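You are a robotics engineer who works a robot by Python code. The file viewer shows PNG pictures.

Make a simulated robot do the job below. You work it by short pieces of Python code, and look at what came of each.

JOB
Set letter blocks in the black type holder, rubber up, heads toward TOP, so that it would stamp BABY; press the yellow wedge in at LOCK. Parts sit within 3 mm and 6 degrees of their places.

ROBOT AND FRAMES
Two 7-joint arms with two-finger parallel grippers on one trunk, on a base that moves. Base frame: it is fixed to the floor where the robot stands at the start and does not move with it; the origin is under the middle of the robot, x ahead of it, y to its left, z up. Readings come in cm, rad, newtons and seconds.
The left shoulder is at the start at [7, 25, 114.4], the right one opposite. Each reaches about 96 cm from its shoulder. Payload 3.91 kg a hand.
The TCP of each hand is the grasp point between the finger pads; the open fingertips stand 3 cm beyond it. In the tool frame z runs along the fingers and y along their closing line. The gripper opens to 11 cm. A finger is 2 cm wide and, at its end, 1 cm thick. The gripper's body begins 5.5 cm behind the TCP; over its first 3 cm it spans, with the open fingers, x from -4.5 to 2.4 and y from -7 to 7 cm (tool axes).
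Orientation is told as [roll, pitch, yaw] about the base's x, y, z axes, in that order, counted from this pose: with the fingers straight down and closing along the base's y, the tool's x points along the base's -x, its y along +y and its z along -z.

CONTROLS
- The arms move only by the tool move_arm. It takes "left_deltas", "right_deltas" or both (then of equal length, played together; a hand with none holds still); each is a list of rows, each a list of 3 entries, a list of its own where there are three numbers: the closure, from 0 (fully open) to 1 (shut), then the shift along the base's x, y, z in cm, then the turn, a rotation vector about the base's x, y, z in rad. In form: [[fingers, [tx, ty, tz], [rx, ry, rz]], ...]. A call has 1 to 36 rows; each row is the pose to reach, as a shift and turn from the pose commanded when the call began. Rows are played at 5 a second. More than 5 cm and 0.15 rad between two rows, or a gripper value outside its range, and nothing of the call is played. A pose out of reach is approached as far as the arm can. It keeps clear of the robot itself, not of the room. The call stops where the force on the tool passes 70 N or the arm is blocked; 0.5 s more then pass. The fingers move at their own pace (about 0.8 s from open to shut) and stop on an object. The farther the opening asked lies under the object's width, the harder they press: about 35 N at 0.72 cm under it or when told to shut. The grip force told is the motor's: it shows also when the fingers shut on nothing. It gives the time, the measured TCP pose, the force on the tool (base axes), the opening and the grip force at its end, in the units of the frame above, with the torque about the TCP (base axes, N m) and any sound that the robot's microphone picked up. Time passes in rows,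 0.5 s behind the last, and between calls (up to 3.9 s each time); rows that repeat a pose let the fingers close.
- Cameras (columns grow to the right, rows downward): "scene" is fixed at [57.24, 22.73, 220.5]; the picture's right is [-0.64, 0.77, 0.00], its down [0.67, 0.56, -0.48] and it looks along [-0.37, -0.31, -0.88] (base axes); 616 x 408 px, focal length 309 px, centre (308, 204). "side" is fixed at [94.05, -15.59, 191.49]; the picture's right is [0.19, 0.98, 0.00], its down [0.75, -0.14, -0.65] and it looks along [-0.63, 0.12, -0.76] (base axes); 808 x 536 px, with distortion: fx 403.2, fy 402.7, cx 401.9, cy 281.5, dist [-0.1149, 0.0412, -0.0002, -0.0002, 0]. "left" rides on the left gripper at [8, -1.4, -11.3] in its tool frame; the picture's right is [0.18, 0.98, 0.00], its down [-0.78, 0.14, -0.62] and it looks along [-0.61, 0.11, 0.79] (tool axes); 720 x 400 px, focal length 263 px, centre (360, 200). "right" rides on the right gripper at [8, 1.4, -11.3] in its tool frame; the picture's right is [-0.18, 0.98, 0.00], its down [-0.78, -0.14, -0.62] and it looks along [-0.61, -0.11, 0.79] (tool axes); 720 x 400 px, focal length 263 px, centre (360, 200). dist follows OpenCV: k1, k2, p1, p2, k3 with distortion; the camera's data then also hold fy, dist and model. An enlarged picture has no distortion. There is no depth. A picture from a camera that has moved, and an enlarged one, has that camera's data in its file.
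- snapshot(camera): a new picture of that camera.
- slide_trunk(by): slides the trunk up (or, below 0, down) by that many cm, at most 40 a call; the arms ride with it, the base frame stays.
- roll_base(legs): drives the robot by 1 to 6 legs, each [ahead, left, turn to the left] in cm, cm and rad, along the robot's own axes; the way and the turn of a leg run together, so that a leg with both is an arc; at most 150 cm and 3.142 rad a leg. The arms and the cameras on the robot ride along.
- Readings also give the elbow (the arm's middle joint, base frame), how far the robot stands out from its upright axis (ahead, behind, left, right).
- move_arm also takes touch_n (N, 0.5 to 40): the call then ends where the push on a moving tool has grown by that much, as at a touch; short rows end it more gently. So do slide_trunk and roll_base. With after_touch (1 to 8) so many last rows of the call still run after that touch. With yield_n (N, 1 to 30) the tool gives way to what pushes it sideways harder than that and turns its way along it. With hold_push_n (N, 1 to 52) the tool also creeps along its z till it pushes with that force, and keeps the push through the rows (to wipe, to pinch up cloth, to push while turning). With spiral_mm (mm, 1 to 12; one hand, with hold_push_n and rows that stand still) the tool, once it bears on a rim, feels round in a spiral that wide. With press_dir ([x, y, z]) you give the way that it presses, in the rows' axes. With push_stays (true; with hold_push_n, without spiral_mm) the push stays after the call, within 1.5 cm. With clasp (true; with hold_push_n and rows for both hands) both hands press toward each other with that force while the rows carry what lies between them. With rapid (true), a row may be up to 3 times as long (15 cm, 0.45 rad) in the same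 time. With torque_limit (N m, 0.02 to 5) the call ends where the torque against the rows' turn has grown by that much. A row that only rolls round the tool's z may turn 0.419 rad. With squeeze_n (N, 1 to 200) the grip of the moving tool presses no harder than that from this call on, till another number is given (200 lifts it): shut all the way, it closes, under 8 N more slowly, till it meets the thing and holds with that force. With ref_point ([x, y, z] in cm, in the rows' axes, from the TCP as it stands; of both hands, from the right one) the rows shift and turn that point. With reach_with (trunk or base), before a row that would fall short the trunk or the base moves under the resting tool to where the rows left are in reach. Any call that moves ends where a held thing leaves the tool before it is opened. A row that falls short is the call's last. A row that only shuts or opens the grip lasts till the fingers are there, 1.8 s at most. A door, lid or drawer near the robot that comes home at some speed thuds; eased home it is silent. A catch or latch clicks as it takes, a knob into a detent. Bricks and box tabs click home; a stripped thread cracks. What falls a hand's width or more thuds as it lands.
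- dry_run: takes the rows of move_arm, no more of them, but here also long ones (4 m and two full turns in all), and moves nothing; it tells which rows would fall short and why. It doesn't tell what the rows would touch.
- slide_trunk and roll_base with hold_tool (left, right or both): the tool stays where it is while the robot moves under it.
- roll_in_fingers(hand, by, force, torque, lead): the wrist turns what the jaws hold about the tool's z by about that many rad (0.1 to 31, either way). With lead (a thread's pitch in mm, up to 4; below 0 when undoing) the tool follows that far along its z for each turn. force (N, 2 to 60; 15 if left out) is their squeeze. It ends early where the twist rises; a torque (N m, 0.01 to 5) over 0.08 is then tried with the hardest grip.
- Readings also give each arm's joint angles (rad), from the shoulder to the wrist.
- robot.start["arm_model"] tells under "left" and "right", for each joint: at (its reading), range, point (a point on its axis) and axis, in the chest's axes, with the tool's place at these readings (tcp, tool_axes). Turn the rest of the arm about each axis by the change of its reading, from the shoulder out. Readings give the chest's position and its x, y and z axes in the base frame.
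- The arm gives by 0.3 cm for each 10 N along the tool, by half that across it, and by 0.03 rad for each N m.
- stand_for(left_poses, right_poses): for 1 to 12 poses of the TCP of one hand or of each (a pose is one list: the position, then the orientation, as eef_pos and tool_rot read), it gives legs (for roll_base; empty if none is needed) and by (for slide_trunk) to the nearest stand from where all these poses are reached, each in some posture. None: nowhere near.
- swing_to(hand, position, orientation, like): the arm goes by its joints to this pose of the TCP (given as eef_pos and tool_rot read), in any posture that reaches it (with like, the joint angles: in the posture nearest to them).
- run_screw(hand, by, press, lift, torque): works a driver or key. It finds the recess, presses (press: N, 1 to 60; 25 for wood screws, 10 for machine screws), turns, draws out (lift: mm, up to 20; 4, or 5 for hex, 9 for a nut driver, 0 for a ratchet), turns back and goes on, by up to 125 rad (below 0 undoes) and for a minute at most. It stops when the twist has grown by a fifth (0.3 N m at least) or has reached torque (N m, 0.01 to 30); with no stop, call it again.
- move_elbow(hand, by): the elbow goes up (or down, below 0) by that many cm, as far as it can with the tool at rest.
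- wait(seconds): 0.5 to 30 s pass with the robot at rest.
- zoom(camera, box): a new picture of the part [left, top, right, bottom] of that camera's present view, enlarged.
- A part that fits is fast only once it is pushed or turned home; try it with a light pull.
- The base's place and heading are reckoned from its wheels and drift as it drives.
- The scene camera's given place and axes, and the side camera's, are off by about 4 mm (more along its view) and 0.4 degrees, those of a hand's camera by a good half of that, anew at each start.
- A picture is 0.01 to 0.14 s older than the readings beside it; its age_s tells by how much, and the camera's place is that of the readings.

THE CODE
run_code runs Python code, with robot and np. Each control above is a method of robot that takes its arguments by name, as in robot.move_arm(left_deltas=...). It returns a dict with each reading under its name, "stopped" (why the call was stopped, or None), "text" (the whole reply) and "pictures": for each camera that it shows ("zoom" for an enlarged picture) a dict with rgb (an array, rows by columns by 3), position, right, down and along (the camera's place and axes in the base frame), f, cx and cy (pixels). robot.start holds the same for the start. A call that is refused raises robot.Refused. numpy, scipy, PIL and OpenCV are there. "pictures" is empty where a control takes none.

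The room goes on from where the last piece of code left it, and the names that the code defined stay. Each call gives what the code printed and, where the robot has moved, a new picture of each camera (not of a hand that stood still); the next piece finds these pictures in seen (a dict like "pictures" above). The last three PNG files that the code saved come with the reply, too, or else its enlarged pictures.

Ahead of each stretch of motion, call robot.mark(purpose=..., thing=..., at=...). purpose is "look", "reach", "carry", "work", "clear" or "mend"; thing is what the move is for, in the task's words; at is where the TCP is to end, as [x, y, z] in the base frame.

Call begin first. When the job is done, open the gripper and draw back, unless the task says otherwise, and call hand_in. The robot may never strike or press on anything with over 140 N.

Request:
begin()

```text
The code runs in /workdir/runs/start0.
time: 0.0
left_eef_pos: [64.07, 20.74, 107.17]
left_tool_rot: [-0.001, 0.003, -0.001]
left_force: [-0.5, -0.1, 0.5]
left_moment: [-0.01, 0.0, 0.0]
left_width: 10.98
left_finger_force: 0.2
left_joint angles: [1.831, 0.661, -1.642, 1.546, -1.37, 1.662, -2.255]
left_elbow: [38.66, 47.82, 122.88]
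right_eef_pos: [40.05, -14.19, 106.76]
right_tool_rot: [0.0, 0.003, 0.001]
right_force: [1.0, 0.4, 0.7]
right_moment: [0.0, 0.03, -0.03]
right_width: 11.01
right_finger_force: 0.1
right_joint angles: [1.763, 0.749, -1.405, 2.274, 1.869, -1.702, 1.555]
right_elbow: [37.23, -50.52, 120.59]
trunk travel left (down, up): [-57.9, 36.1]
robot x, y, heading: [-0.2, 0.3, 0.003]
stands out: [69.5, 29.0, 55.6, 58.2]
chest position: [0.45, -0.05, 114.16]
chest axes: [[1.0, 0.0, -0.004], [0.0, 1.0, -0.0001], [0.004, 0.0001, 1.0]]
at 0 s; pictures: scene, right, left, side
```

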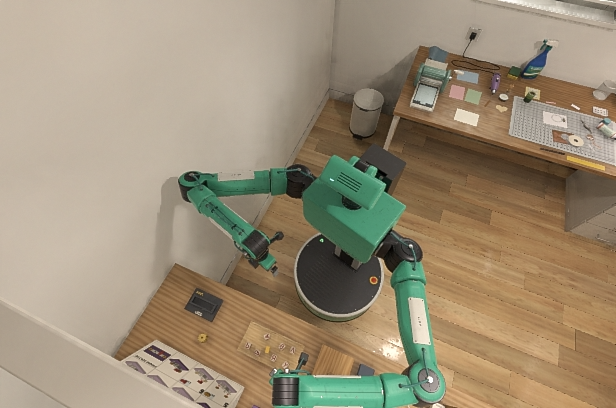

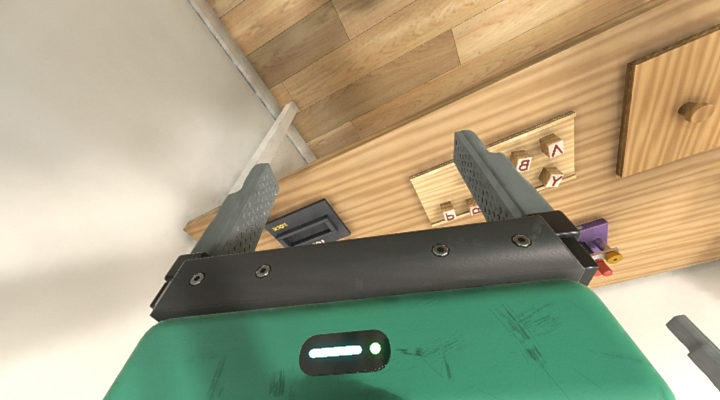

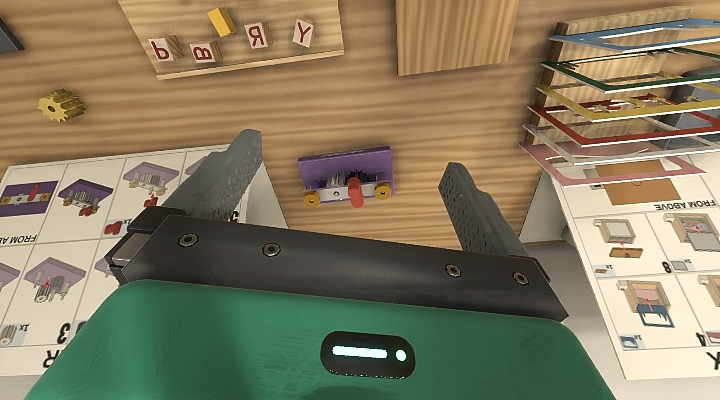

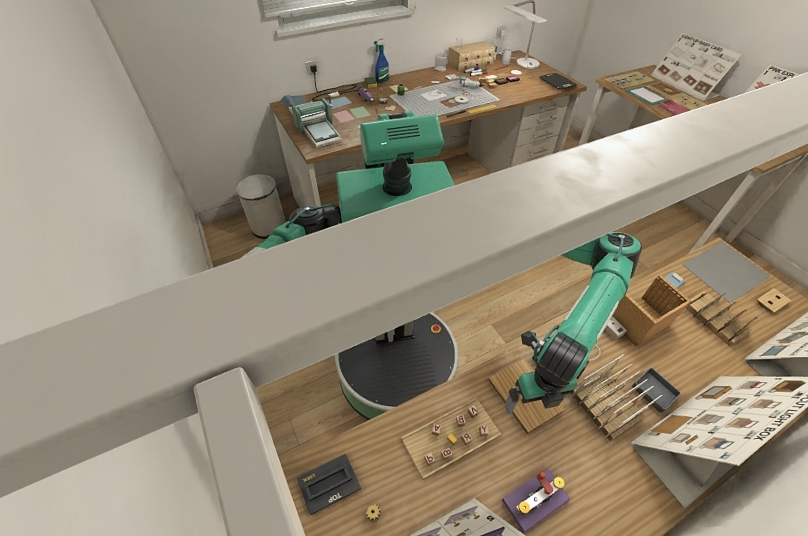

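```python
from PIL import Image
import cv2
def sv(p,n): Image.fromarray(p['rgb']).save(n)
z1=robot.zoom(camera='side',box=[395,385,515,485]); z1=z1['pictures']['zoom']; sv(z1,'a.png')
z2=robot.zoom(camera='side',box=[285,440,385,525]); z2=z2['pictures']['zoom']; sv(z2,'b.png')
z3=robot.zoom(camera='scene',box=[170,275,320,385]); z3=z3['pictures']['zoom']; sv(z3,'c.png')
for z in (z1,z2,z3): print({k:(v if k!='rgb' else v.shape) for k,v in z.items()})
print(robot.start.keys())
print(robot.start['arm_model'])
```

```text
{'position': array([ 94.05, -15.59, 191.49]), 'right': array([0.187 , 0.9824, 0.    ]), 'down': array([ 0.7506, -0.1429, -0.6451]), 'along': array([-0.6337,  0.1207, -0.7641]), 'f': 2029.9, 'cx': 126.1, 'cy': -525.9, 'age_s': 0.017, 'rgb': (539, 808, 3)}
{'position': array([ 94.05, -15.59, 191.49]), 'right': array([0.187 , 0.9824, 0.    ]), 'down': array([ 0.7506, -0.1429, -0.6451]), 'along': array([-0.6337,  0.1207, -0.7641]), 'f': 2303.3, 'cx': 803.2, 'cy': -923.0, 'age_s': 0.017, 'rgb': (539, 808, 3)}
{'position': array([ 57.24,  22.73, 220.5 ]), 'right': array([-0.6439,  0.7651,  0.    ]), 'down': array([ 0.6704,  0.5642, -0.4819]), 'along': array([-0.3687, -0.3103, -0.8762]), 'f': 1146.4, 'cx': 541.7, 'cy': -263.3, 'age_s': 0.027, 'rgb': (408, 616, 3)}
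dict_keys(['stopped', 'text', 'time', 'left_eef_pos', 'left_tool_rot', 'left_force', 'left_moment', 'left_width', 'left_finger_force', 'left_joint angles', 'left_elbow', 'right_eef_pos', 'right_tool_rot', 'right_force', 'right_moment', 'right_width', 'right_finger_force', 'right_joint angles', 'right_elbow', 'trunk travel left (down, up)', 'robot x, y, heading', 'stands out', 'chest position', 'chest axes', 'pictures', 'arm_model'])
{'left': {'at': [1.8305, 0.66131, -1.6427, 1.54566, -1.37043, 1.6619, -2.25514], 'range': [[-1.15192, 2.96706], [-0.40143, 2.56563], [-2.56563, 2.56563], [0.03491, 2.51327], [-2.86234, 2.86234], [-2.00713, 2.00713], [-3.00197, 3.00197]], 'point': [[6.54, 17.43, 0.06], [6.54, 24.99, 0.06], [15.69, 32.36, 2.53], [38.24, 47.98, 8.47], [47.18, 40.11, 10.01], [63.01, 20.7, 12.41], [63.04, 20.7, 6.91]], 'axis': [[0.0, -1.0, -0.0001], [-0.2607, -0.0001, 0.9654], [-0.7619, -0.6141, -0.2058], [0.2175, 0.0567, -0.9744], [-0.629, 0.7715, -0.0955], [0.7747, 0.6323, 0.0054], [-0.007, 0.0, 1.0]], 'slides': [False, False, False, False, False, False, False], 'tcp': [63.14, 20.7, -6.59], 'tool_axes': [[-1.0, -0.0002, -0.007], [-0.0002, 1.0, 0.0], [0.007, 0.0, -1.0]]}, 'right': {'at': [1.76278, 0.7491, -1.40534, 2.27347, 1.8689, -1.70222, 1.55579], 'range': [[-1.15192, 2.96706], [-0.40143, 2.56563], [-2.56563, 2.56563], [0.03491, 2.51327], [-2.86234, 2.86234], [-2.00713, 2.00713], [-3.00197, 3.00197]], 'point': [[6.54, -17.45, 0.06], [6.54, -25.01, 0.06], [15.16, -33.18, 1.77], [36.53, -50.8, 6.35], [38.6, -39.17, 8.49], [38.95, -14.23, 11.79], [38.99, -14.23, 6.29]], 'axis': [[0.0, -1.0, -0.0001], [0.1947, 0.0001, -0.9809], [0.7182, -0.681, 0.1426], [-0.3021, -0.1207, 0.9456], [0.0141, 0.9913, 0.131], [0.9999, -0.0151, 0.0069], [0.0069, -0.0001, -1.0]], 'slides':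 [False, False, False, False, False, False, False], 'tcp': [39.09, -14.23, -7.21], 'tool_axes': [[-1.0, 0.0001, -0.0069], [0.0001, 1.0, -0.0001], [0.0069, -0.0001, -1.0]]}}
at 0 s; pictures: a.png, b.png, c.png
```

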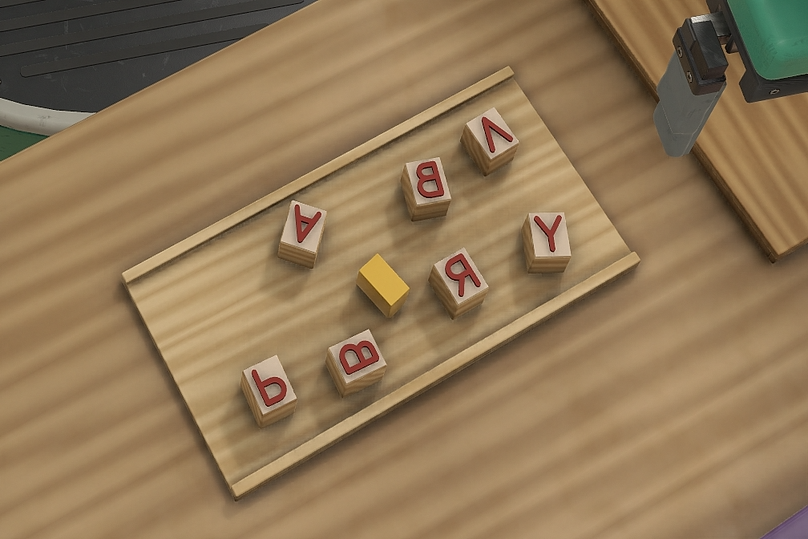

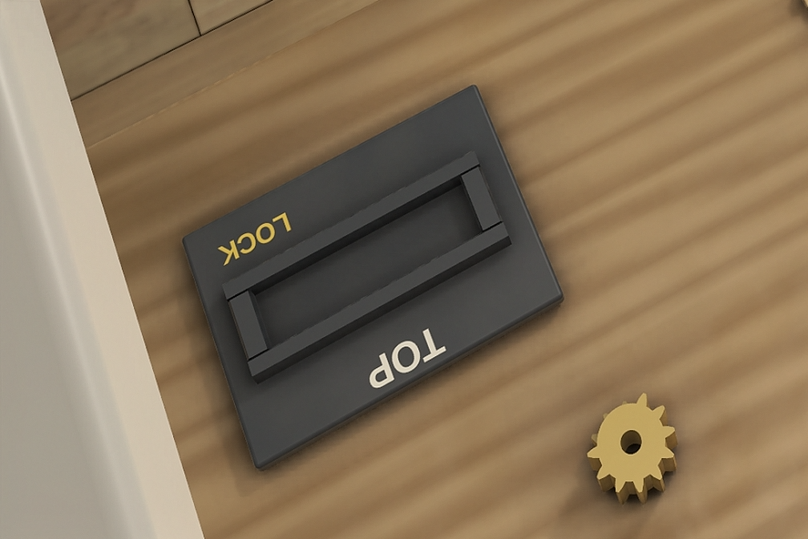

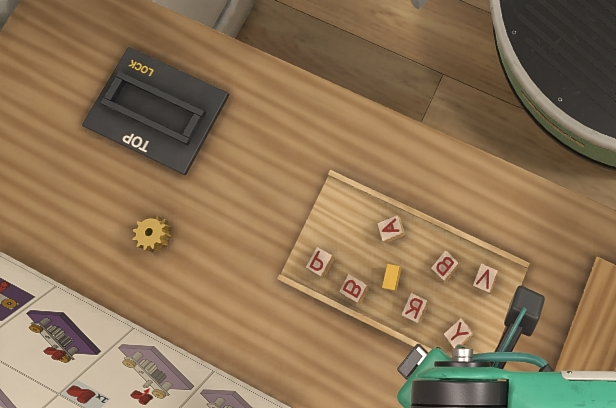

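```python
def Z(cam,box,n=None):
    z=robot.zoom(camera=cam,box=box)['pictures']['zoom']
    if n: sv(z,n)
    return z
zs1=Z('side',[420,398,500,470],'a.png')
zl=Z('left',[130,0,350,90],'b.png')
zr=Z('right',[420,110,600,230],'c.png')
for z in (zs1,zl,zr): print({k:(v if k!='rgb' else v.shape) for k,v in z.items()})
```

```text
{'position': array([ 94.05, -15.59, 191.49]), 'right': array([0.187 , 0.9824, 0.    ]), 'down': array([ 0.7506, -0.1429, -0.6451]), 'along': array([-0.6337,  0.1207, -0.7641]), 'f': 2823.1, 'cx': -14.5, 'cy': -824.8, 'age_s': 0.017, 'rgb': (539, 808, 3)}
{'position': array([ 56.16,  19.38, 118.57]), 'right': array([-1.784e-01,  9.840e-01, -1.000e-04]), 'down': array([0.7765, 0.1409, 0.6142]), 'along': array([ 0.6044,  0.1094, -0.7891]), 'f': 862.0, 'cx': 752.7, 'cy': 654.5, 'age_s': 0.019, 'rgb': (400, 720, 3)}
{'position': array([ 32.03, -12.73, 118.21]), 'right': array([ 0.1792,  0.9838, -0.0022]), 'down': array([ 0.7758, -0.1399,  0.6152]), 'along': array([ 0.605 , -0.1119, -0.7883]), 'f': 878.0, 'cx': -140.0, 'cy': 300.0, 'age_s': 0.043, 'rgb': (400, 720, 3)}
at 0 s; pictures: a.png, b.png, c.png
```

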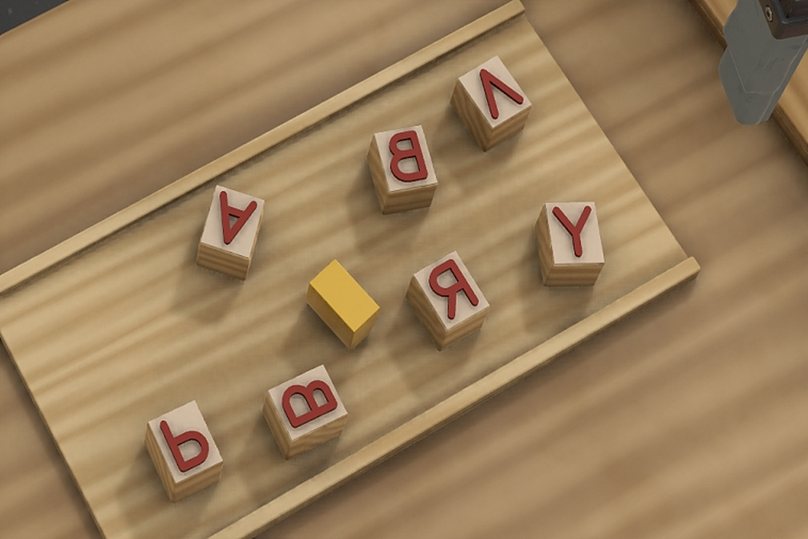

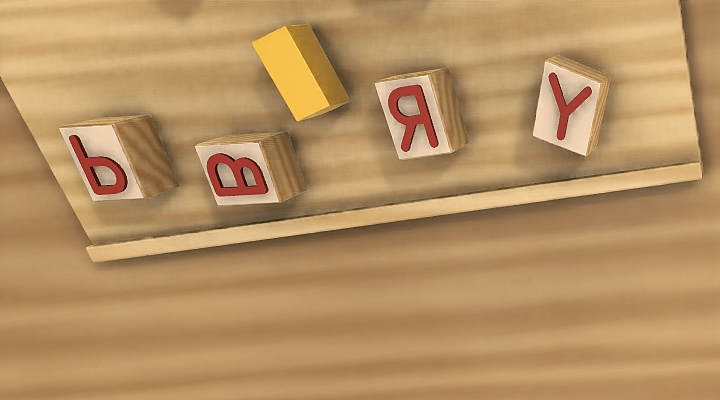

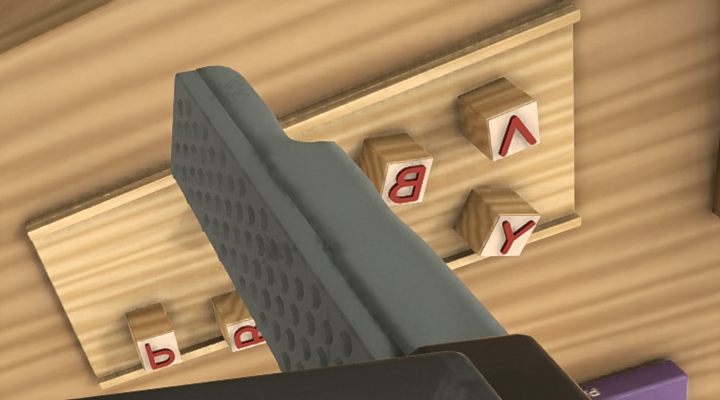

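```python
def ray(p,u,v):
    d=np.array(p['along'])+np.array(p['right'])*(u-p['cx'])/p['f']+np.array(p['down'])*(v-p['cy'])/p['f']
    return np.array(p['position'],float),d/np.linalg.norm(d)
def onz(p,u,v,z):
    o,d=ray(p,u,v); return o+d*(z-o[2])/d[2]
def proj(p,X):
    X=np.asarray(X,float)-np.array(p['position'])
    w=X@np.array(p['along'])
    return np.stack([p['cx']+p['f']*(X@np.array(p['right']))/w,p['cy']+p['f']*(X@np.array(p['down']))/w],-1)
def tri(obs):
    A=np.zeros((3,3));b=np.zeros(3)
    for p,u,v in obs:
        o,d=ray(p,u,v);M=np.eye(3)-np.outer(d,d);A+=M;b+=M@o
    X=np.linalg.solve(A,b)
    e=[np.linalg.norm(np.cross(X-ray(p,u,v)[0],ray(p,u,v)[1])) for p,u,v in obs]
    return X.round(2),np.round(e,2)
np.set_printoptions(suppress=True,precision=3,linewidth=150)
# Y top face corners
print(tri([(zs1,545,203),(zl,546,61),(zr,500,214)]))
print(tri([(zs1,595,202),(zl,601,82),(zr,540,216)]))
print(tri([(zs1,604,262),(zl,586,155),(zr,520,254)]))
print(tri([(zs1,553,263),(zl,533,135),(zr,480,255)]))
print(tri([(zl,546,61),(zr,500,214)]),tri([(zl,586,155),(zr,520,254)]))
# P
print(tri([(zs1,195,401),(zl,112,123),(zr,173,333)]))
print(tri([(zs1,222,460),(zl,144,197),(zr,181,360)]))
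print(tri([(zs1,176,484),(zl,93,200),(zr,147,371)]))
# board corner
print(tri([(zs1,700,268),(zl,702,178),(zr,581,224)]))
```

```text
(array([59.23, 12.85, 83.29]), array([0.2 , 0.21, 0.13]))
(array([59.56, 14.71, 83.36]), array([0.2 , 0.14, 0.16]))
(array([61.78, 14.35, 83.34]), array([0.18, 0.19, 0.12]))
(array([61.48, 12.45, 83.36]), array([0.19, 0.21, 0.13]))
(array([59.41, 12.86, 83.01]), array([0.07, 0.07])) (array([61.97, 14.38, 83.07]), array([0.06, 0.06]))
(array([63.78, -2.02, 83.42]), array([0.15, 0.16, 0.1 ]))
(array([65.97, -1.51, 83.33]), array([0.18, 0.25, 0.13]))
(array([66.42, -3.32, 83.37]), array([0.14, 0.22, 0.12]))
(array([62.1 , 18.46, 81.3 ]), array([0.2 , 0.2 , 0.15]))
at 0 s; pictures: none, as the robot has not moved
```

```python
zh_s=Z('side',[295,452,365,516],'a.png')
zh_r=Z('right',[255,190,365,252],'b.png')
zh_c=Z('scene',[178,283,230,327],'c.png')
```

```text
at 0 s; pictures: a.png, b.png, c.png
```

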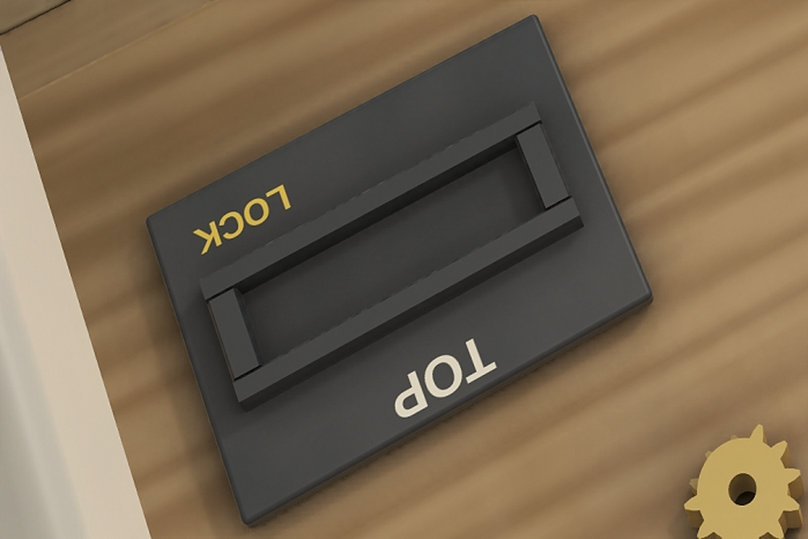

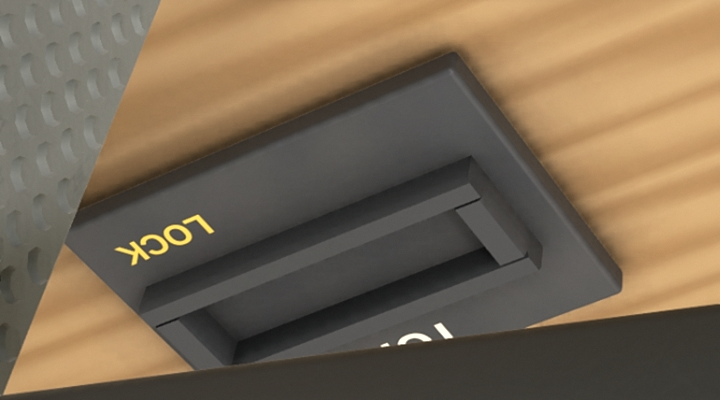

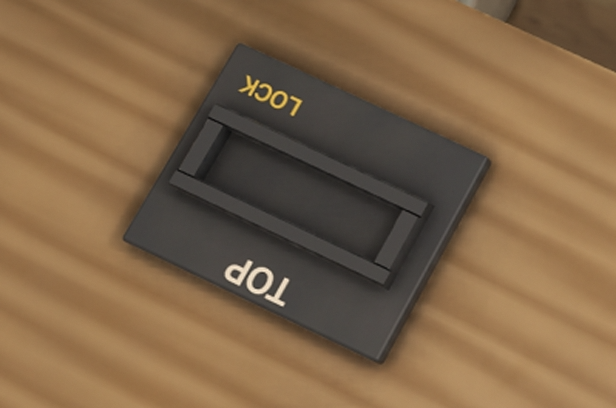

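```python
def enh(p,n,lo=20,hi=120,s=1.5):
    a=np.clip((p['rgb'].astype(float)-lo)/(hi-lo),0,1)*255
    a=cv2.resize(a.astype(np.uint8),None,fx=s,fy=s,interpolation=cv2.INTER_CUBIC)
    Image.fromarray(a).save(n)
enh(zh_s,'a.png',s=2);enh(zh_r,'b.png',s=2);enh(zh_c,'c.png',s=2)
```

```text
at 0 s; pictures: a.png, b.png, c.png
```

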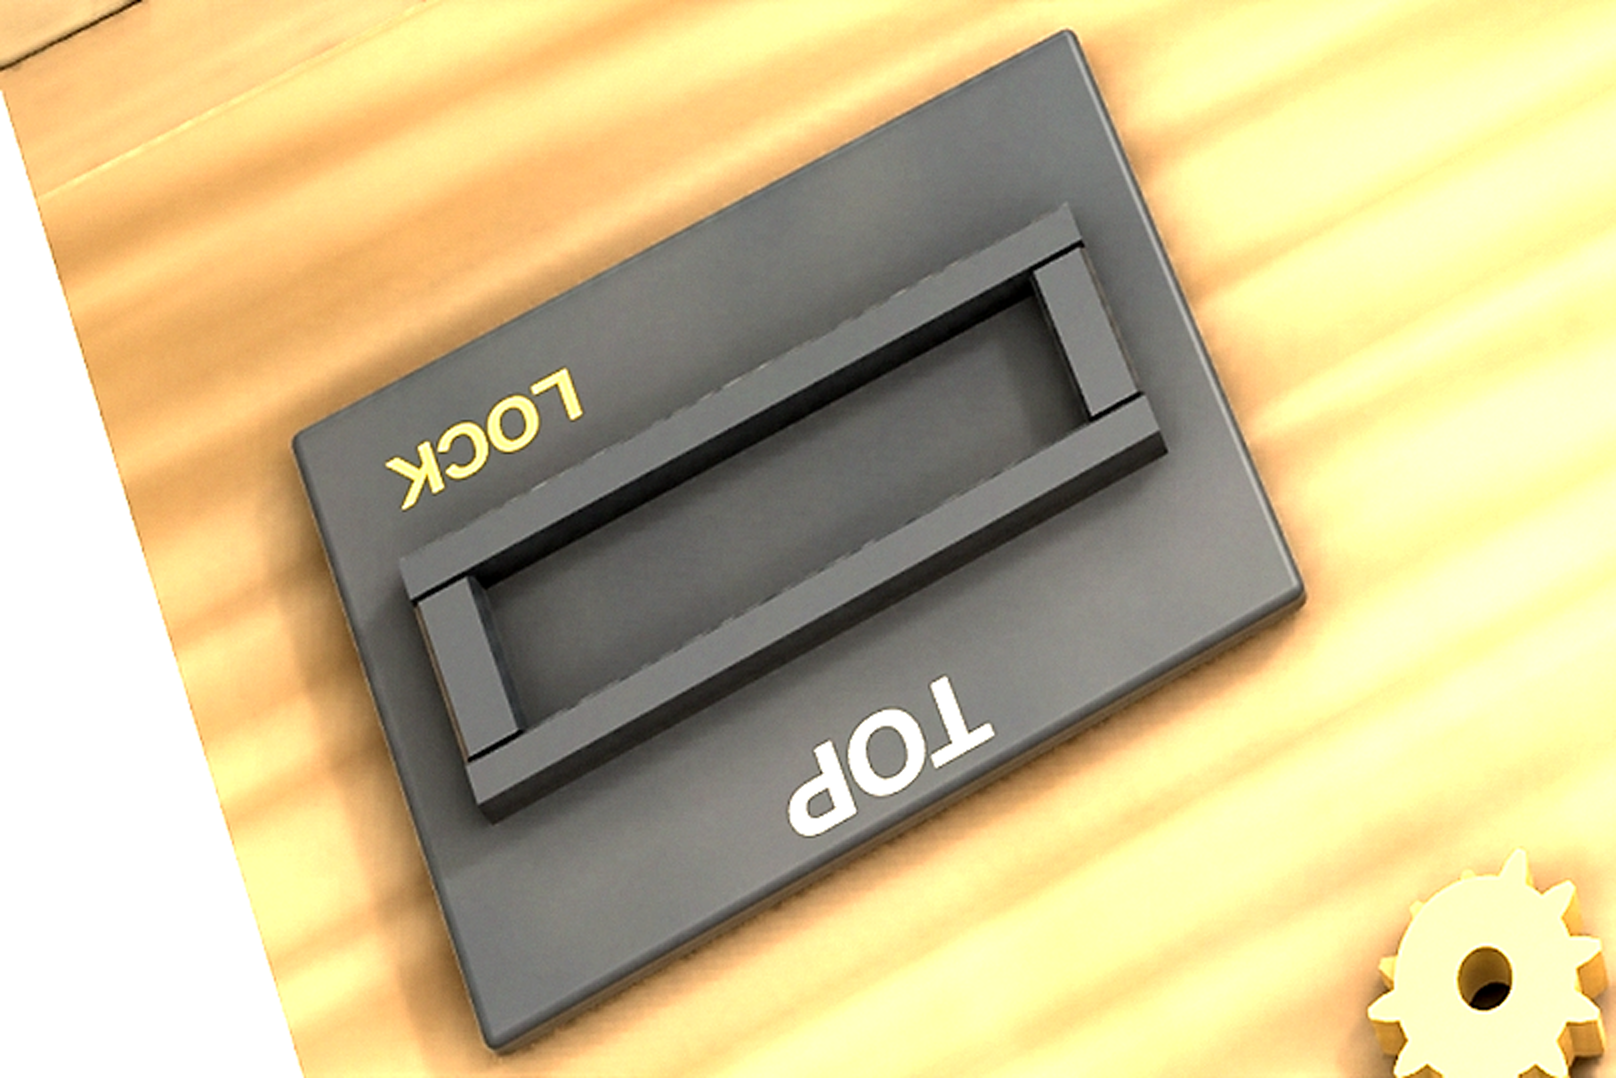

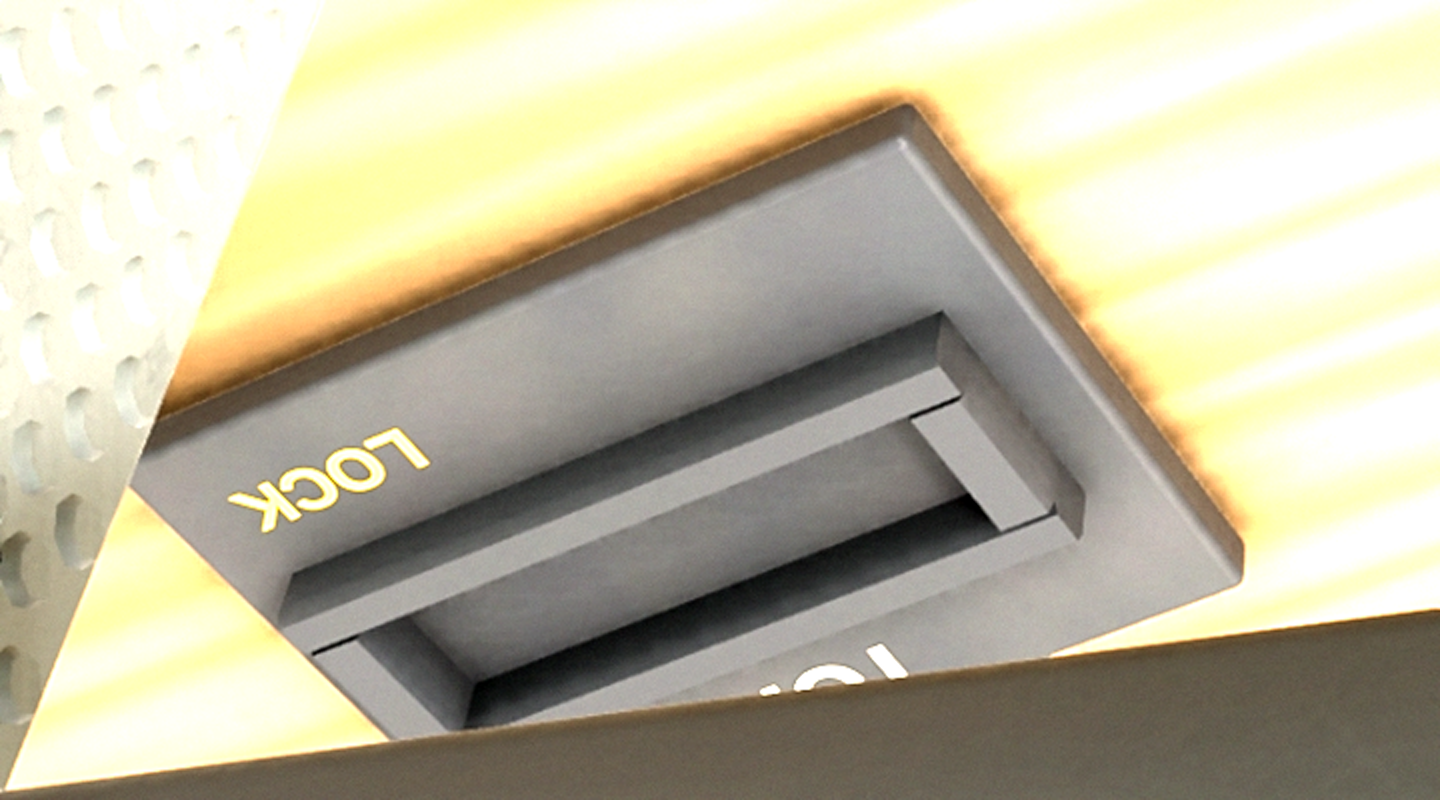

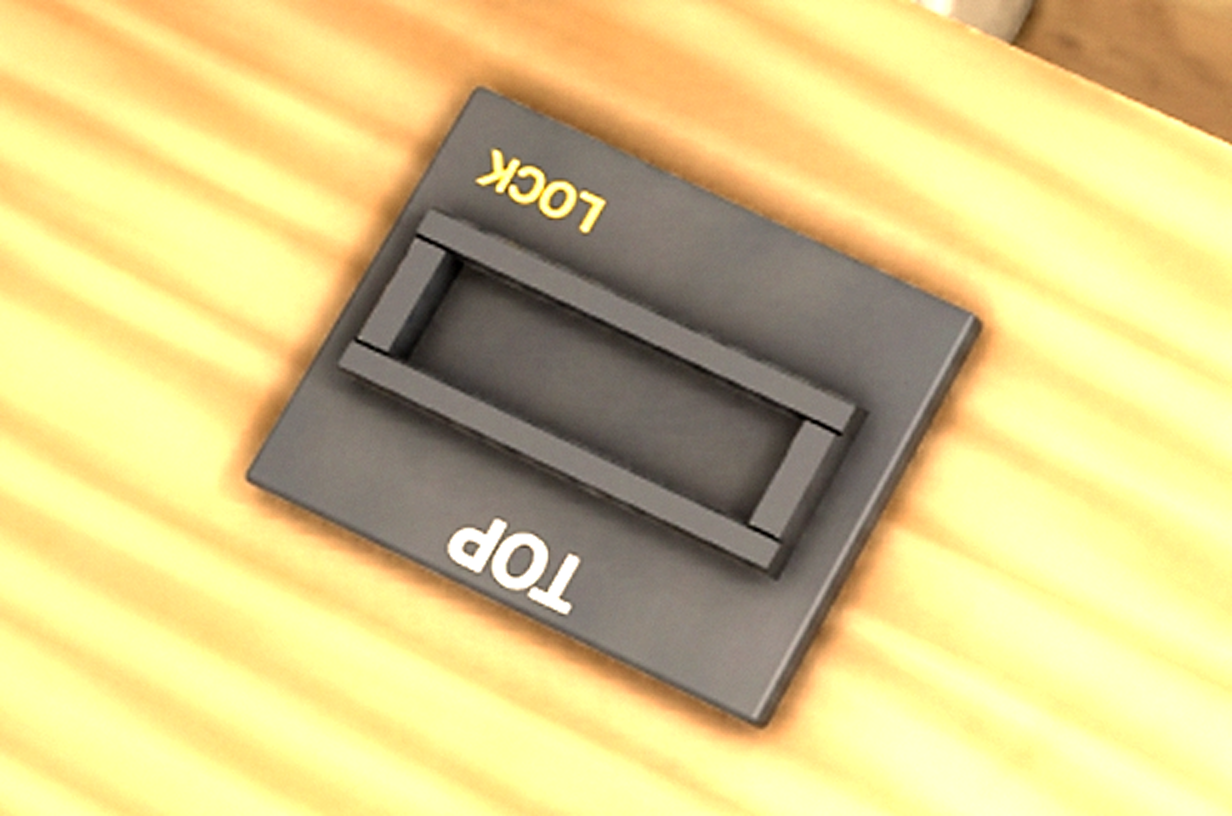

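```python
def h(p,u,v): return (p,u/2,v/2)
H={
'near-left top outer':[h(zh_s,1067,205),h(zh_r,938,365),h(zh_c,856,407)],
'near-left inner':[h(zh_s,1033,268),h(zh_r,911,417),h(zh_c,806,418)],
'far-left inner':[h(zh_s,1093,416),h(zh_r,1002,532),h(zh_c,750,523)],
'far-left outer':[h(zh_s,1159,428),h(zh_r,1077,540),h(zh_c,768,568)],
'near-right outer':[h(zh_s,399,561),h(zh_r,279,626),h(zh_c,429,209)],
'near-right inner':[h(zh_s,468,575),h(zh_r,357,638),h(zh_c,449,252)],
'far-right inner':[h(zh_s,519,733),h(zh_c,389,352)],
'near-left base':[h(zh_r,942,312),h(zh_c,868,412)],
'plate NL top':[h(zh_s,1068,33),h(zh_r,902,142),h(zh_c,975,320)],
'plate FL top':[h(zh_s,1301,589),h(zh_r,1239,578),h(zh_c,763,718)],
'L corner':[h(zh_s,567,370),h(zh_r,400,429),h(zh_c,606,199)],
'K top':[h(zh_s,402,509),h(zh_r,262,532),h(zh_c,477,182)],
}
for k,v in H.items(): print(k,tri(v), onz(*v[0],82.0).round(2), onz(*v[1],82.0).round(2))
def ortho(p,x0,x1,y0,y1,z,s=40):
    # picture: up = +x, right = -y
    xs=x1-(np.arange(int((x1-x0)*s))+0.5)/s; ys=y1-(np.arange(int((y1-y0)*s))+0.5)/s
    X,Y=np.meshgrid(xs,ys,indexing='ij')
    uv=proj(p,np.stack([X,Y,np.full_like(X,z)],-1))-0.5
    return cv2.remap(p['rgb'],uv[...,0].astype(np.float32),uv[...,1].astype(np.float32),cv2.INTER_CUBIC)
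def grid(im,x0,x1,y0,y1,s=40,step=1):
    im=im.copy();ov=im.copy()
    for x in np.arange(np.ceil(x0),x1,step):
        r=int((x1-x)*s);cv2.line(ov,(0,r),(im.shape[1],r),(0,255,255),1)
    for y in np.arange(np.ceil(y0),y1,step):
        c=int((y1-y)*s);cv2.line(ov,(c,0),(c,im.shape[0]),(0,255,255),1)
    im=cv2.addWeighted(im,.75,ov,.25,0)
    for x in np.arange(np.ceil(x0),x1,step): cv2.putText(im,'%g'%x,(2,int((x1-x)*s)+4),0,.4,(0,0,255),1)
    for y in np.arange(np.ceil(y0),y1,step): cv2.putText(im,'%g'%y,(int((y1-y)*s)-8,12),0,.4,(0,0,255),1)
    return im
bx=(49,70,-7,19)
Image.fromarray(grid(ortho(zs1,*bx,83.3,45),*bx,45)).save('a.png')
Image.fromarray(grid(ortho(z3,*bx,83.3,45),*bx,45)).save('b.png')
```

```text
near-left top outer (array([ 62.43, -24.34,  82.62]), array([0.14, 0.1 , 0.23])) [ 62.12 -24.46  82.  ] [ 62.95 -24.65  82.  ]
near-left inner (array([ 63.32, -24.99,  82.65]), array([0.15, 0.08, 0.21])) [ 63.   -25.11  82.  ] [ 63.86 -25.29  82.  ]
far-left inner (array([ 65.75, -24.24,  82.65]), array([0.13, 0.1 , 0.22])) [ 65.46 -24.36  82.  ] [ 66.35 -24.56  82.  ]
far-left outer (array([ 66.14, -23.2 ,  82.62]), array([0.15, 0.12, 0.23])) [ 65.84 -23.31  82.  ] [ 66.71 -23.5   82.  ]
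near-right outer (array([ 65.83, -35.46,  82.61]), array([0.16, 0.09, 0.25])) [ 65.51 -35.64  82.  ] [ 66.35 -35.92  82.  ]
near-right inner (array([ 66.22, -34.35,  82.64]), array([0.14, 0.1 , 0.24])) [ 65.93 -34.54  82.  ] [ 66.81 -34.84  82.  ]
far-right inner (array([ 68.66, -33.57,  82.67]), array([0.17, 0.17])) [ 68.4  -33.82  82.  ] [ 68.81 -33.7   82.  ]
near-left base (array([ 62.52, -24.43,  81.31]), array([0.12, 0.12])) [ 61.98 -24.33  82.  ] [ 62.49 -24.07  82.  ]
plate NL top (array([ 59.32, -24.13,  81.47]), array([0.16, 0.13, 0.26])) [ 59.36 -24.18  82.  ] [ 58.93 -24.09  82.  ]
plate FL top (array([ 68.58, -21.28,  81.3 ]), array([0.1 , 0.16, 0.23])) [ 68.66 -21.3   82.  ] [ 67.93 -21.28  82.  ]
L corner (array([ 63.11, -32.81,  81.61]), array([0.11, 0.06, 0.17])) [ 63.13 -32.83  82.  ] [ 62.77 -32.66  82.  ]
K top (array([ 64.77, -35.55,  81.61]), array([0.15, 0.12, 0.26])) [ 64.74 -35.57  82.  ] [ 64.4  -35.42  82.  ]
at 0 s; pictures: a.png, b.png
```

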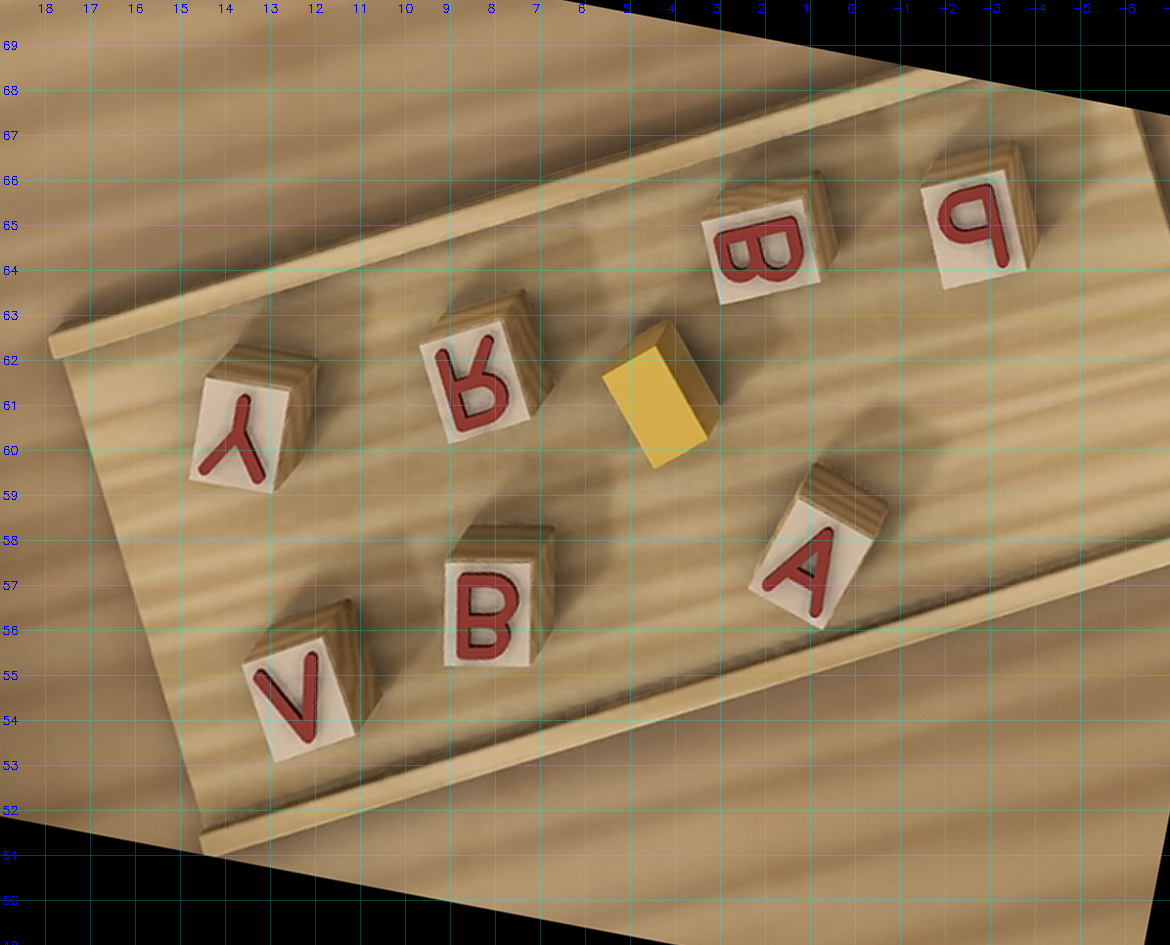

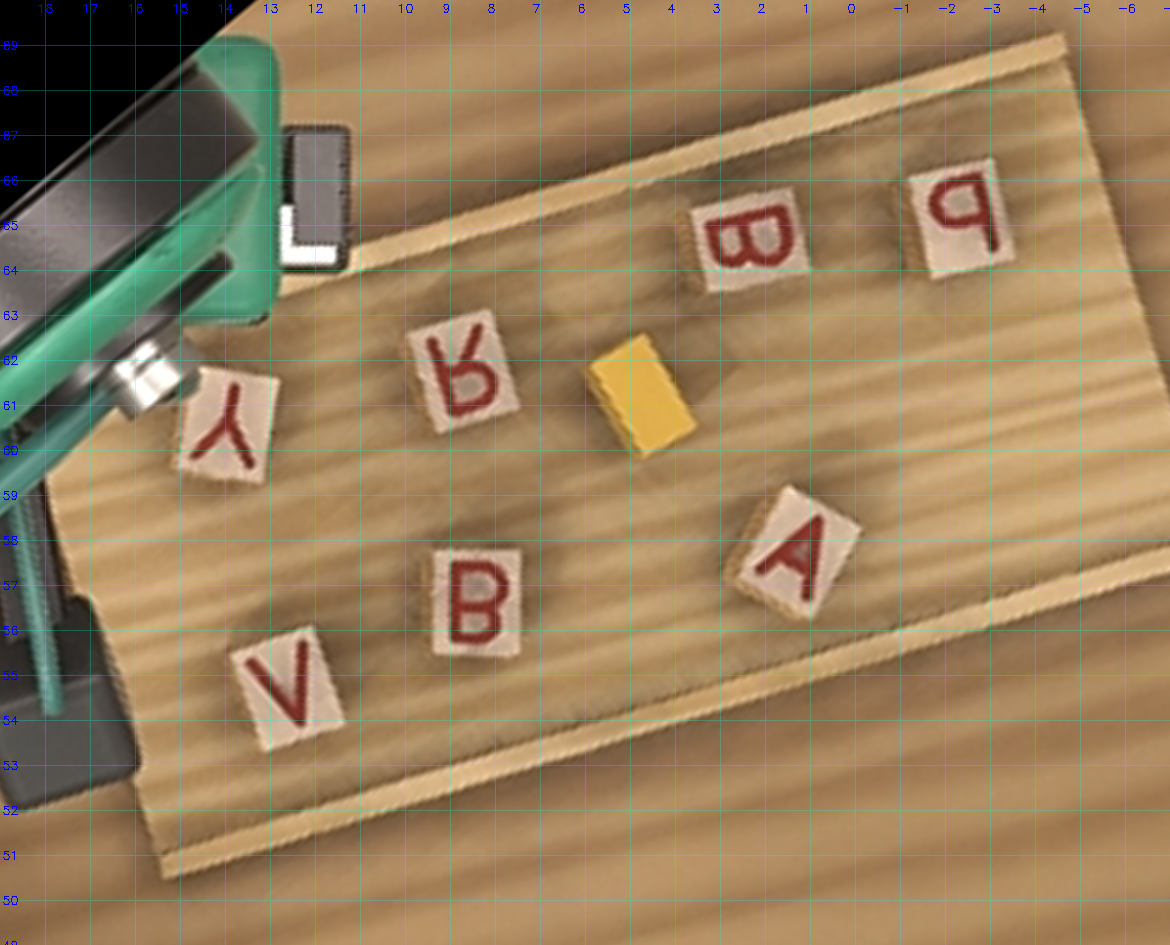

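```python
zw_s=Z('side',[440,427,464,450],'a.png')
zw_l=Z('left',[190,0,260,45],'b.png')
zw_c=Z('scene',[255,338,279,360],'c.png')
for z in (zw_s,zw_l,zw_c): print(z['f'])
```

```text
5659.6
2341.3
4945.2
at 0 s; pictures: a.png, b.png, c.png
```

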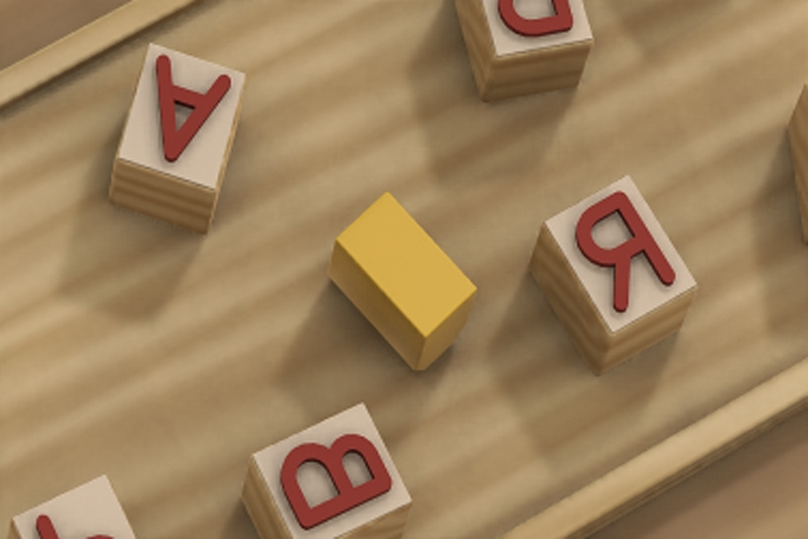

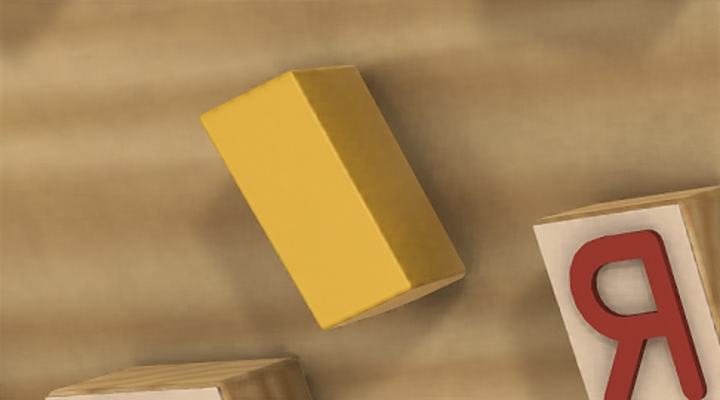

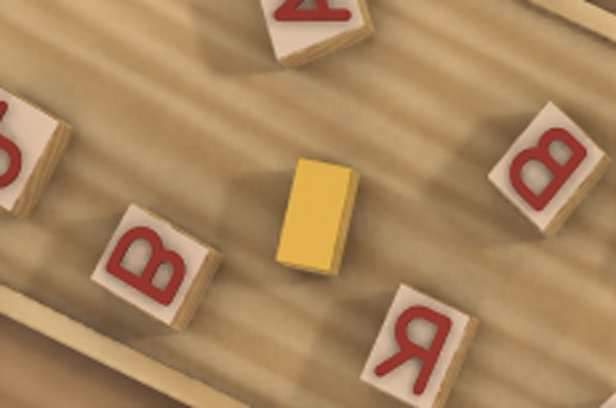

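```python
W={'top near-right':[(zw_s,387,191),(zw_l,200,118),(zw_c,299,157)],
'top near-left':[(zw_s,477,288),(zw_l,292,70),(zw_c,351,167)],
'top far-left':[(zw_s,426,338),(zw_l,412,288),(zw_c,330,271)],
'top far-right':[(zw_s,335,240),(zw_l,324,330),(zw_c,277,261)],
'bot far-left':[(zw_s,463,331),(zw_l,466,274)],
}
for k,v in W.items(): print(k,tri(v))
print('hm corners order check')
for p,pts in ((zw_s,[(387,191),(477,288),(426,338),(335,240)]),(zw_l,[(200,118),(292,70),(412,288),(324,330)]),(zw_c,[(299,157),(351,167),(330,271),(277,261)])):
    print([onz(p,u,v,83.3)[:2].round(2) for u,v in pts])
print('bottoms at 81')
for p,pts in ((zw_s,[(329,275),(420,371),(463,331)]),(zw_l,[(355,65),(466,274)])):
    print([onz(p,u,v,81)[:2].round(2) for u,v in pts])
# block heights from vertical edges
def vh(p,top,bot,zt):
    T=onz(p,*top,zt);o,d=ray(p,*bot)
    t=((T-o)[:2]@d[:2])/(d[:2]@d[:2]);B=o+t*d
    return T.round(2),B.round(2)
print(vh(zw_s,(612,335),(599,376),83.3),vh(zw_s,(697,286),(682,327),83.3),vh(zw_s,(217,192),(208,234),83.3),vh(zw_s,(116,158),(109,200),83.3))
print(vh(zl,(429,75),(448,67),83.05),vh(zl,(451,151),(468,143),83.05),vh(zl,(112,123),(149,114),83.05),vh(zl,(144,197),(179,185),83.05))
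for p,pts,z in ((zw_s,[(150,43),(246,73),(217,192),(116,158)],83.3),(zw_s,[(628,175),(697,286),(612,335),(544,222)],83.3),(zl,[(375,83),(429,75),(451,151),(399,159)],83.05)):
    P=np.array([onz(p,u,v,z) for u,v in pts]);print(np.linalg.norm(P-np.roll(P,1,0),axis=1))
```

```text
top near-right (array([60.38,  4.01, 85.5 ]), array([0.12, 0.18, 0.21]))
top near-left (array([60.45,  4.92, 83.27]), array([1.35, 0.7 , 0.69]))
top far-left (array([62.03,  5.15, 81.82]), array([0.45, 0.32, 0.57]))
top far-right (array([61.92,  4.23, 84.42]), array([1.74, 0.87, 0.88]))
bot far-left (array([61.95,  5.55, 81.69]), array([0.13, 0.13]))
hm corners order check
[array([59.56,  4.46]), array([61.61,  5.64]), array([62.31,  4.46]), array([60.26,  3.26])]
[array([60.7 ,  3.19]), array([60.  ,  4.37]), array([62.07,  5.55]), array([62.75,  4.38])]
[array([60.49,  3.5 ]), array([59.81,  4.66]), array([61.87,  5.89]), array([62.56,  4.72])]
bottoms at 81
[array([60.16,  3.38]), array([62.2 ,  4.61]), array([61.64,  5.61])]
[array([60.05,  4.21]), array([62.16,  5.38])]
(array([62.91,  7.87, 83.3 ]), array([62.93,  7.9 , 81.03])) (array([62.34,  9.69, 83.3 ]), array([62.36,  9.71, 81.04])) (array([58.98,  1.3 , 83.3 ]), array([58.98,  1.29, 81.  ])) (array([58.  , -0.42, 83.3 ]), array([58.  , -0.43, 81.03]))
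(array([60.57,  8.89, 83.05]), array([60.51,  8.87, 80.6 ])) (array([62.76,  9.56, 83.05]), array([62.79,  9.58, 80.8 ])) (array([64.01, -2.18, 83.05]), array([63.99, -2.19, 80.66])) (array([66.3 , -1.65, 83.05]), array([66.31, -1.65, 80.6 ]))
[2.321 1.898 2.356 1.982]
[1.891 2.317 1.905 2.326]
[2.306 1.927 2.285 1.947]
at 0 s; pictures: none, as the robot has not moved
```

```python
print(tri([(zw_s,335,240),(zw_l,200,118),(zw_c,299,157)]),tri([(zw_s,387,191),(zw_l,292,70),(zw_c,351,167)]),tri([(zw_s,477,288),(zw_l,412,288),(zw_c,330,271)]),tri([(zw_s,426,338),(zw_l,324,330),(zw_c,277,261)]))
print('R corner',tri([(zw_s,544,222),(zw_l,533,226),(zw_c,401,283)]))
from scipy.spatial.transform import Rotation as Rot
from scipy.interpolate import BSpline
D=np.deg2rad
last=robot.start
cmd={'p':np.array(last['right_eef_pos'],float),'yaw':0.0,'g':0.0}
def clos(w): return float(np.clip(1-w/11.0,0,1))
def ease(n,a=0.25):
    t=(np.arange(n)+0.5)/n; v=np.minimum(1,np.minimum(t,1-t)/a); v=np.sin(v*np.pi/2); return np.cumsum(v)/v.sum()
def path(pts,n):
    pts=np.array(pts,float);k=min(len(pts)-1,2)
    t=np.r_[np.zeros(k),np.linspace(0,1,len(pts)-k+1),np.ones(k)]
    P=BSpline(t,pts,k)(np.linspace(0,1,600))
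    return P
def plan(pts,v=3.5,w=0.135,nmin=4):
    # pts: [x,y,z,yaw_deg,width]; B-spline control points behind the present command
    P=path([list(cmd['p'])+[cmd['yaw'],11*(1-cmd['g'])]]+[list(p) for p in pts],0)
    d=np.diff(P,axis=0)
    c=np.maximum.reduce([np.linalg.norm(d[:,:3],axis=1)/v,np.abs(D(d[:,3]))/w,np.abs(d[:,4])/2.5])
    s=np.r_[0,np.cumsum(c)]
    n=nmin
    while np.max(np.diff(np.r_[0,ease(n)]))*s[-1]>1: n+=1
    Q=np.stack([np.interp(ease(n)*s[-1],s,P[:,i]) for i in range(5)],1)
    return Q
def rows(Q): return [[clos(q[4]),[float(x) for x in q[:3]-cmd['p']],[0,0,float(D(q[3]-cmd['yaw']))]] for q in np.array(Q,float)]
def rep(r):
    print('t',r['time'],'stop',r['stopped'],'pos',r['right_eef_pos'],'rot',np.rad2deg(r['right_tool_rot']).round(2),'F',r['right_force'],'M',r['right_moment'],'w',r['right_width'],'gf',r['right_finger_force'])
    for l in r['text'].split('\n'):
        if 'sound' in l.lower() or 'heard' in l.lower(): print(l)
def play(Q,**kw):
    global last
    Q=np.array(Q,float)
    r=robot.move_arm(right_deltas=rows(Q),**kw);last=r
    if r['stopped']: cmd['p']=np.array(r['right_eef_pos'],float)
    else: cmd['p']=Q[-1,:3].copy();cmd['yaw']=Q[-1,3]
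    cmd['g']=clos(Q[-1,4]);rep(r);return r
Q=plan([[52,-2,101,45,6],[60.5,13.6,91,81,4.2]])
print(len(Q))
L=[[0,[float(-10*e),float(19*e),float(3*e)],[0,0,0]] for e in np.r_[ease(len(Q)-4),np.ones(4)]]
print(robot.dry_run(right_deltas=rows(Q),left_deltas=L)['text'])
print(robot.dry_run(right_deltas=rows([[60.5,13.6,91,81,4],[60.5,13.6,85.2,81,4],[60.5,13.6,91,81,4],[65,-25.6,91,-72.8,4],[65,-25.6,85.7,-72.8,4],[65,-25.6,91,-72.8,4],[57.6,1,91,-118,4],[57.6,1,85,-118,4]]))['text'])
```

```text
(array([60.5 ,  3.37, 83.68]), array([0.22, 0.14, 0.18])) (array([59.82,  4.55, 83.71]), array([0.21, 0.14, 0.17])) (array([61.87,  5.74, 83.74]), array([0.23, 0.13, 0.21])) (array([62.55,  4.57, 83.71]), array([0.23, 0.12, 0.2 ]))
R corner (array([60.92,  7.3 , 83.73]), array([0.21, 0.13, 0.19]))
14
every row is in reach
right hand would fall short: row 1, 2, 3, 4, 7, 8 (row 1: the arm would meet the other arm; short by 2.5 cm and 0.087 rad; another posture of the arm reaches the last pose; with reach_with the robot looks for a place from which the rows are in reach)
at 0 s; pictures: scene, side
```

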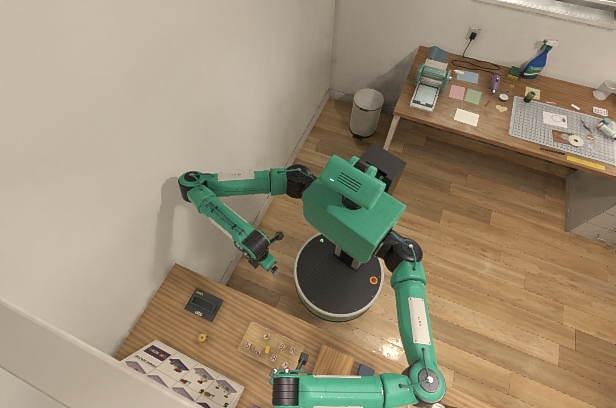

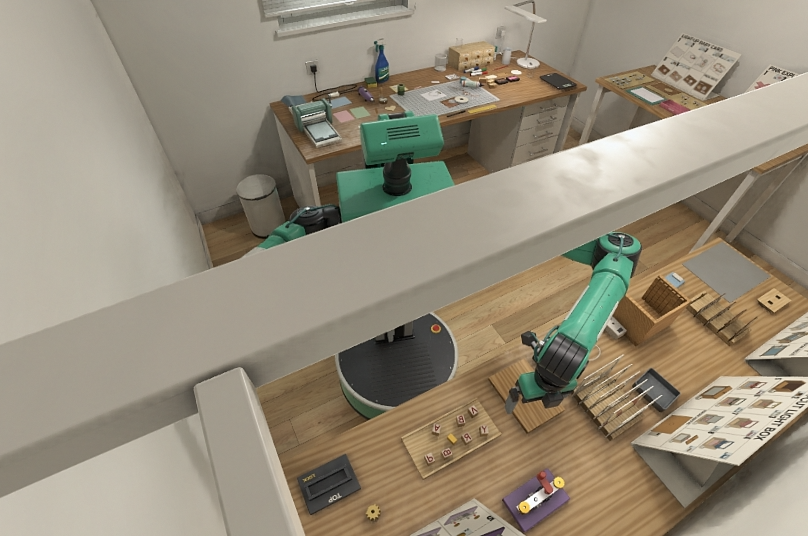

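```python
S=robot.start['pictures']
print('skirting (right cam)',[onz(S['right'],u,v,0).round(1) for u,v in [(208,0),(270,98),(318,158)]])
print('skirting (scene)',[onz(S['scene'],u,v,0).round(1) for u,v in [(331,97),(290,165),(226,285)]])
print('table corner',onz(S['right'],184,229,80),onz(S['scene'],176,264,80),onz(S['scene'],116,357,80))
Z('side',[470,300,740,470],'a.png');Z('side',[380,450,600,536],'b.png');Z('scene',[100,320,270,408],'c.png')
```

```text
skirting (right cam) [array([ 23.8, -66.8,   0. ]), array([ 60.1, -58.1,   0. ]), array([ 92.4, -45.6,   0. ])]
skirting (scene) [array([-144.4, -116.7,    0. ]), array([-55.2, -92.5,   0. ]), array([ 52.4, -57.6,   0. ])]
table corner [ 62.353 -54.424  80.   ] [ 62.515 -53.698  80.   ] [103.005 -41.081  80.   ]
at 0 s; pictures: a.png, b.png, c.png
```

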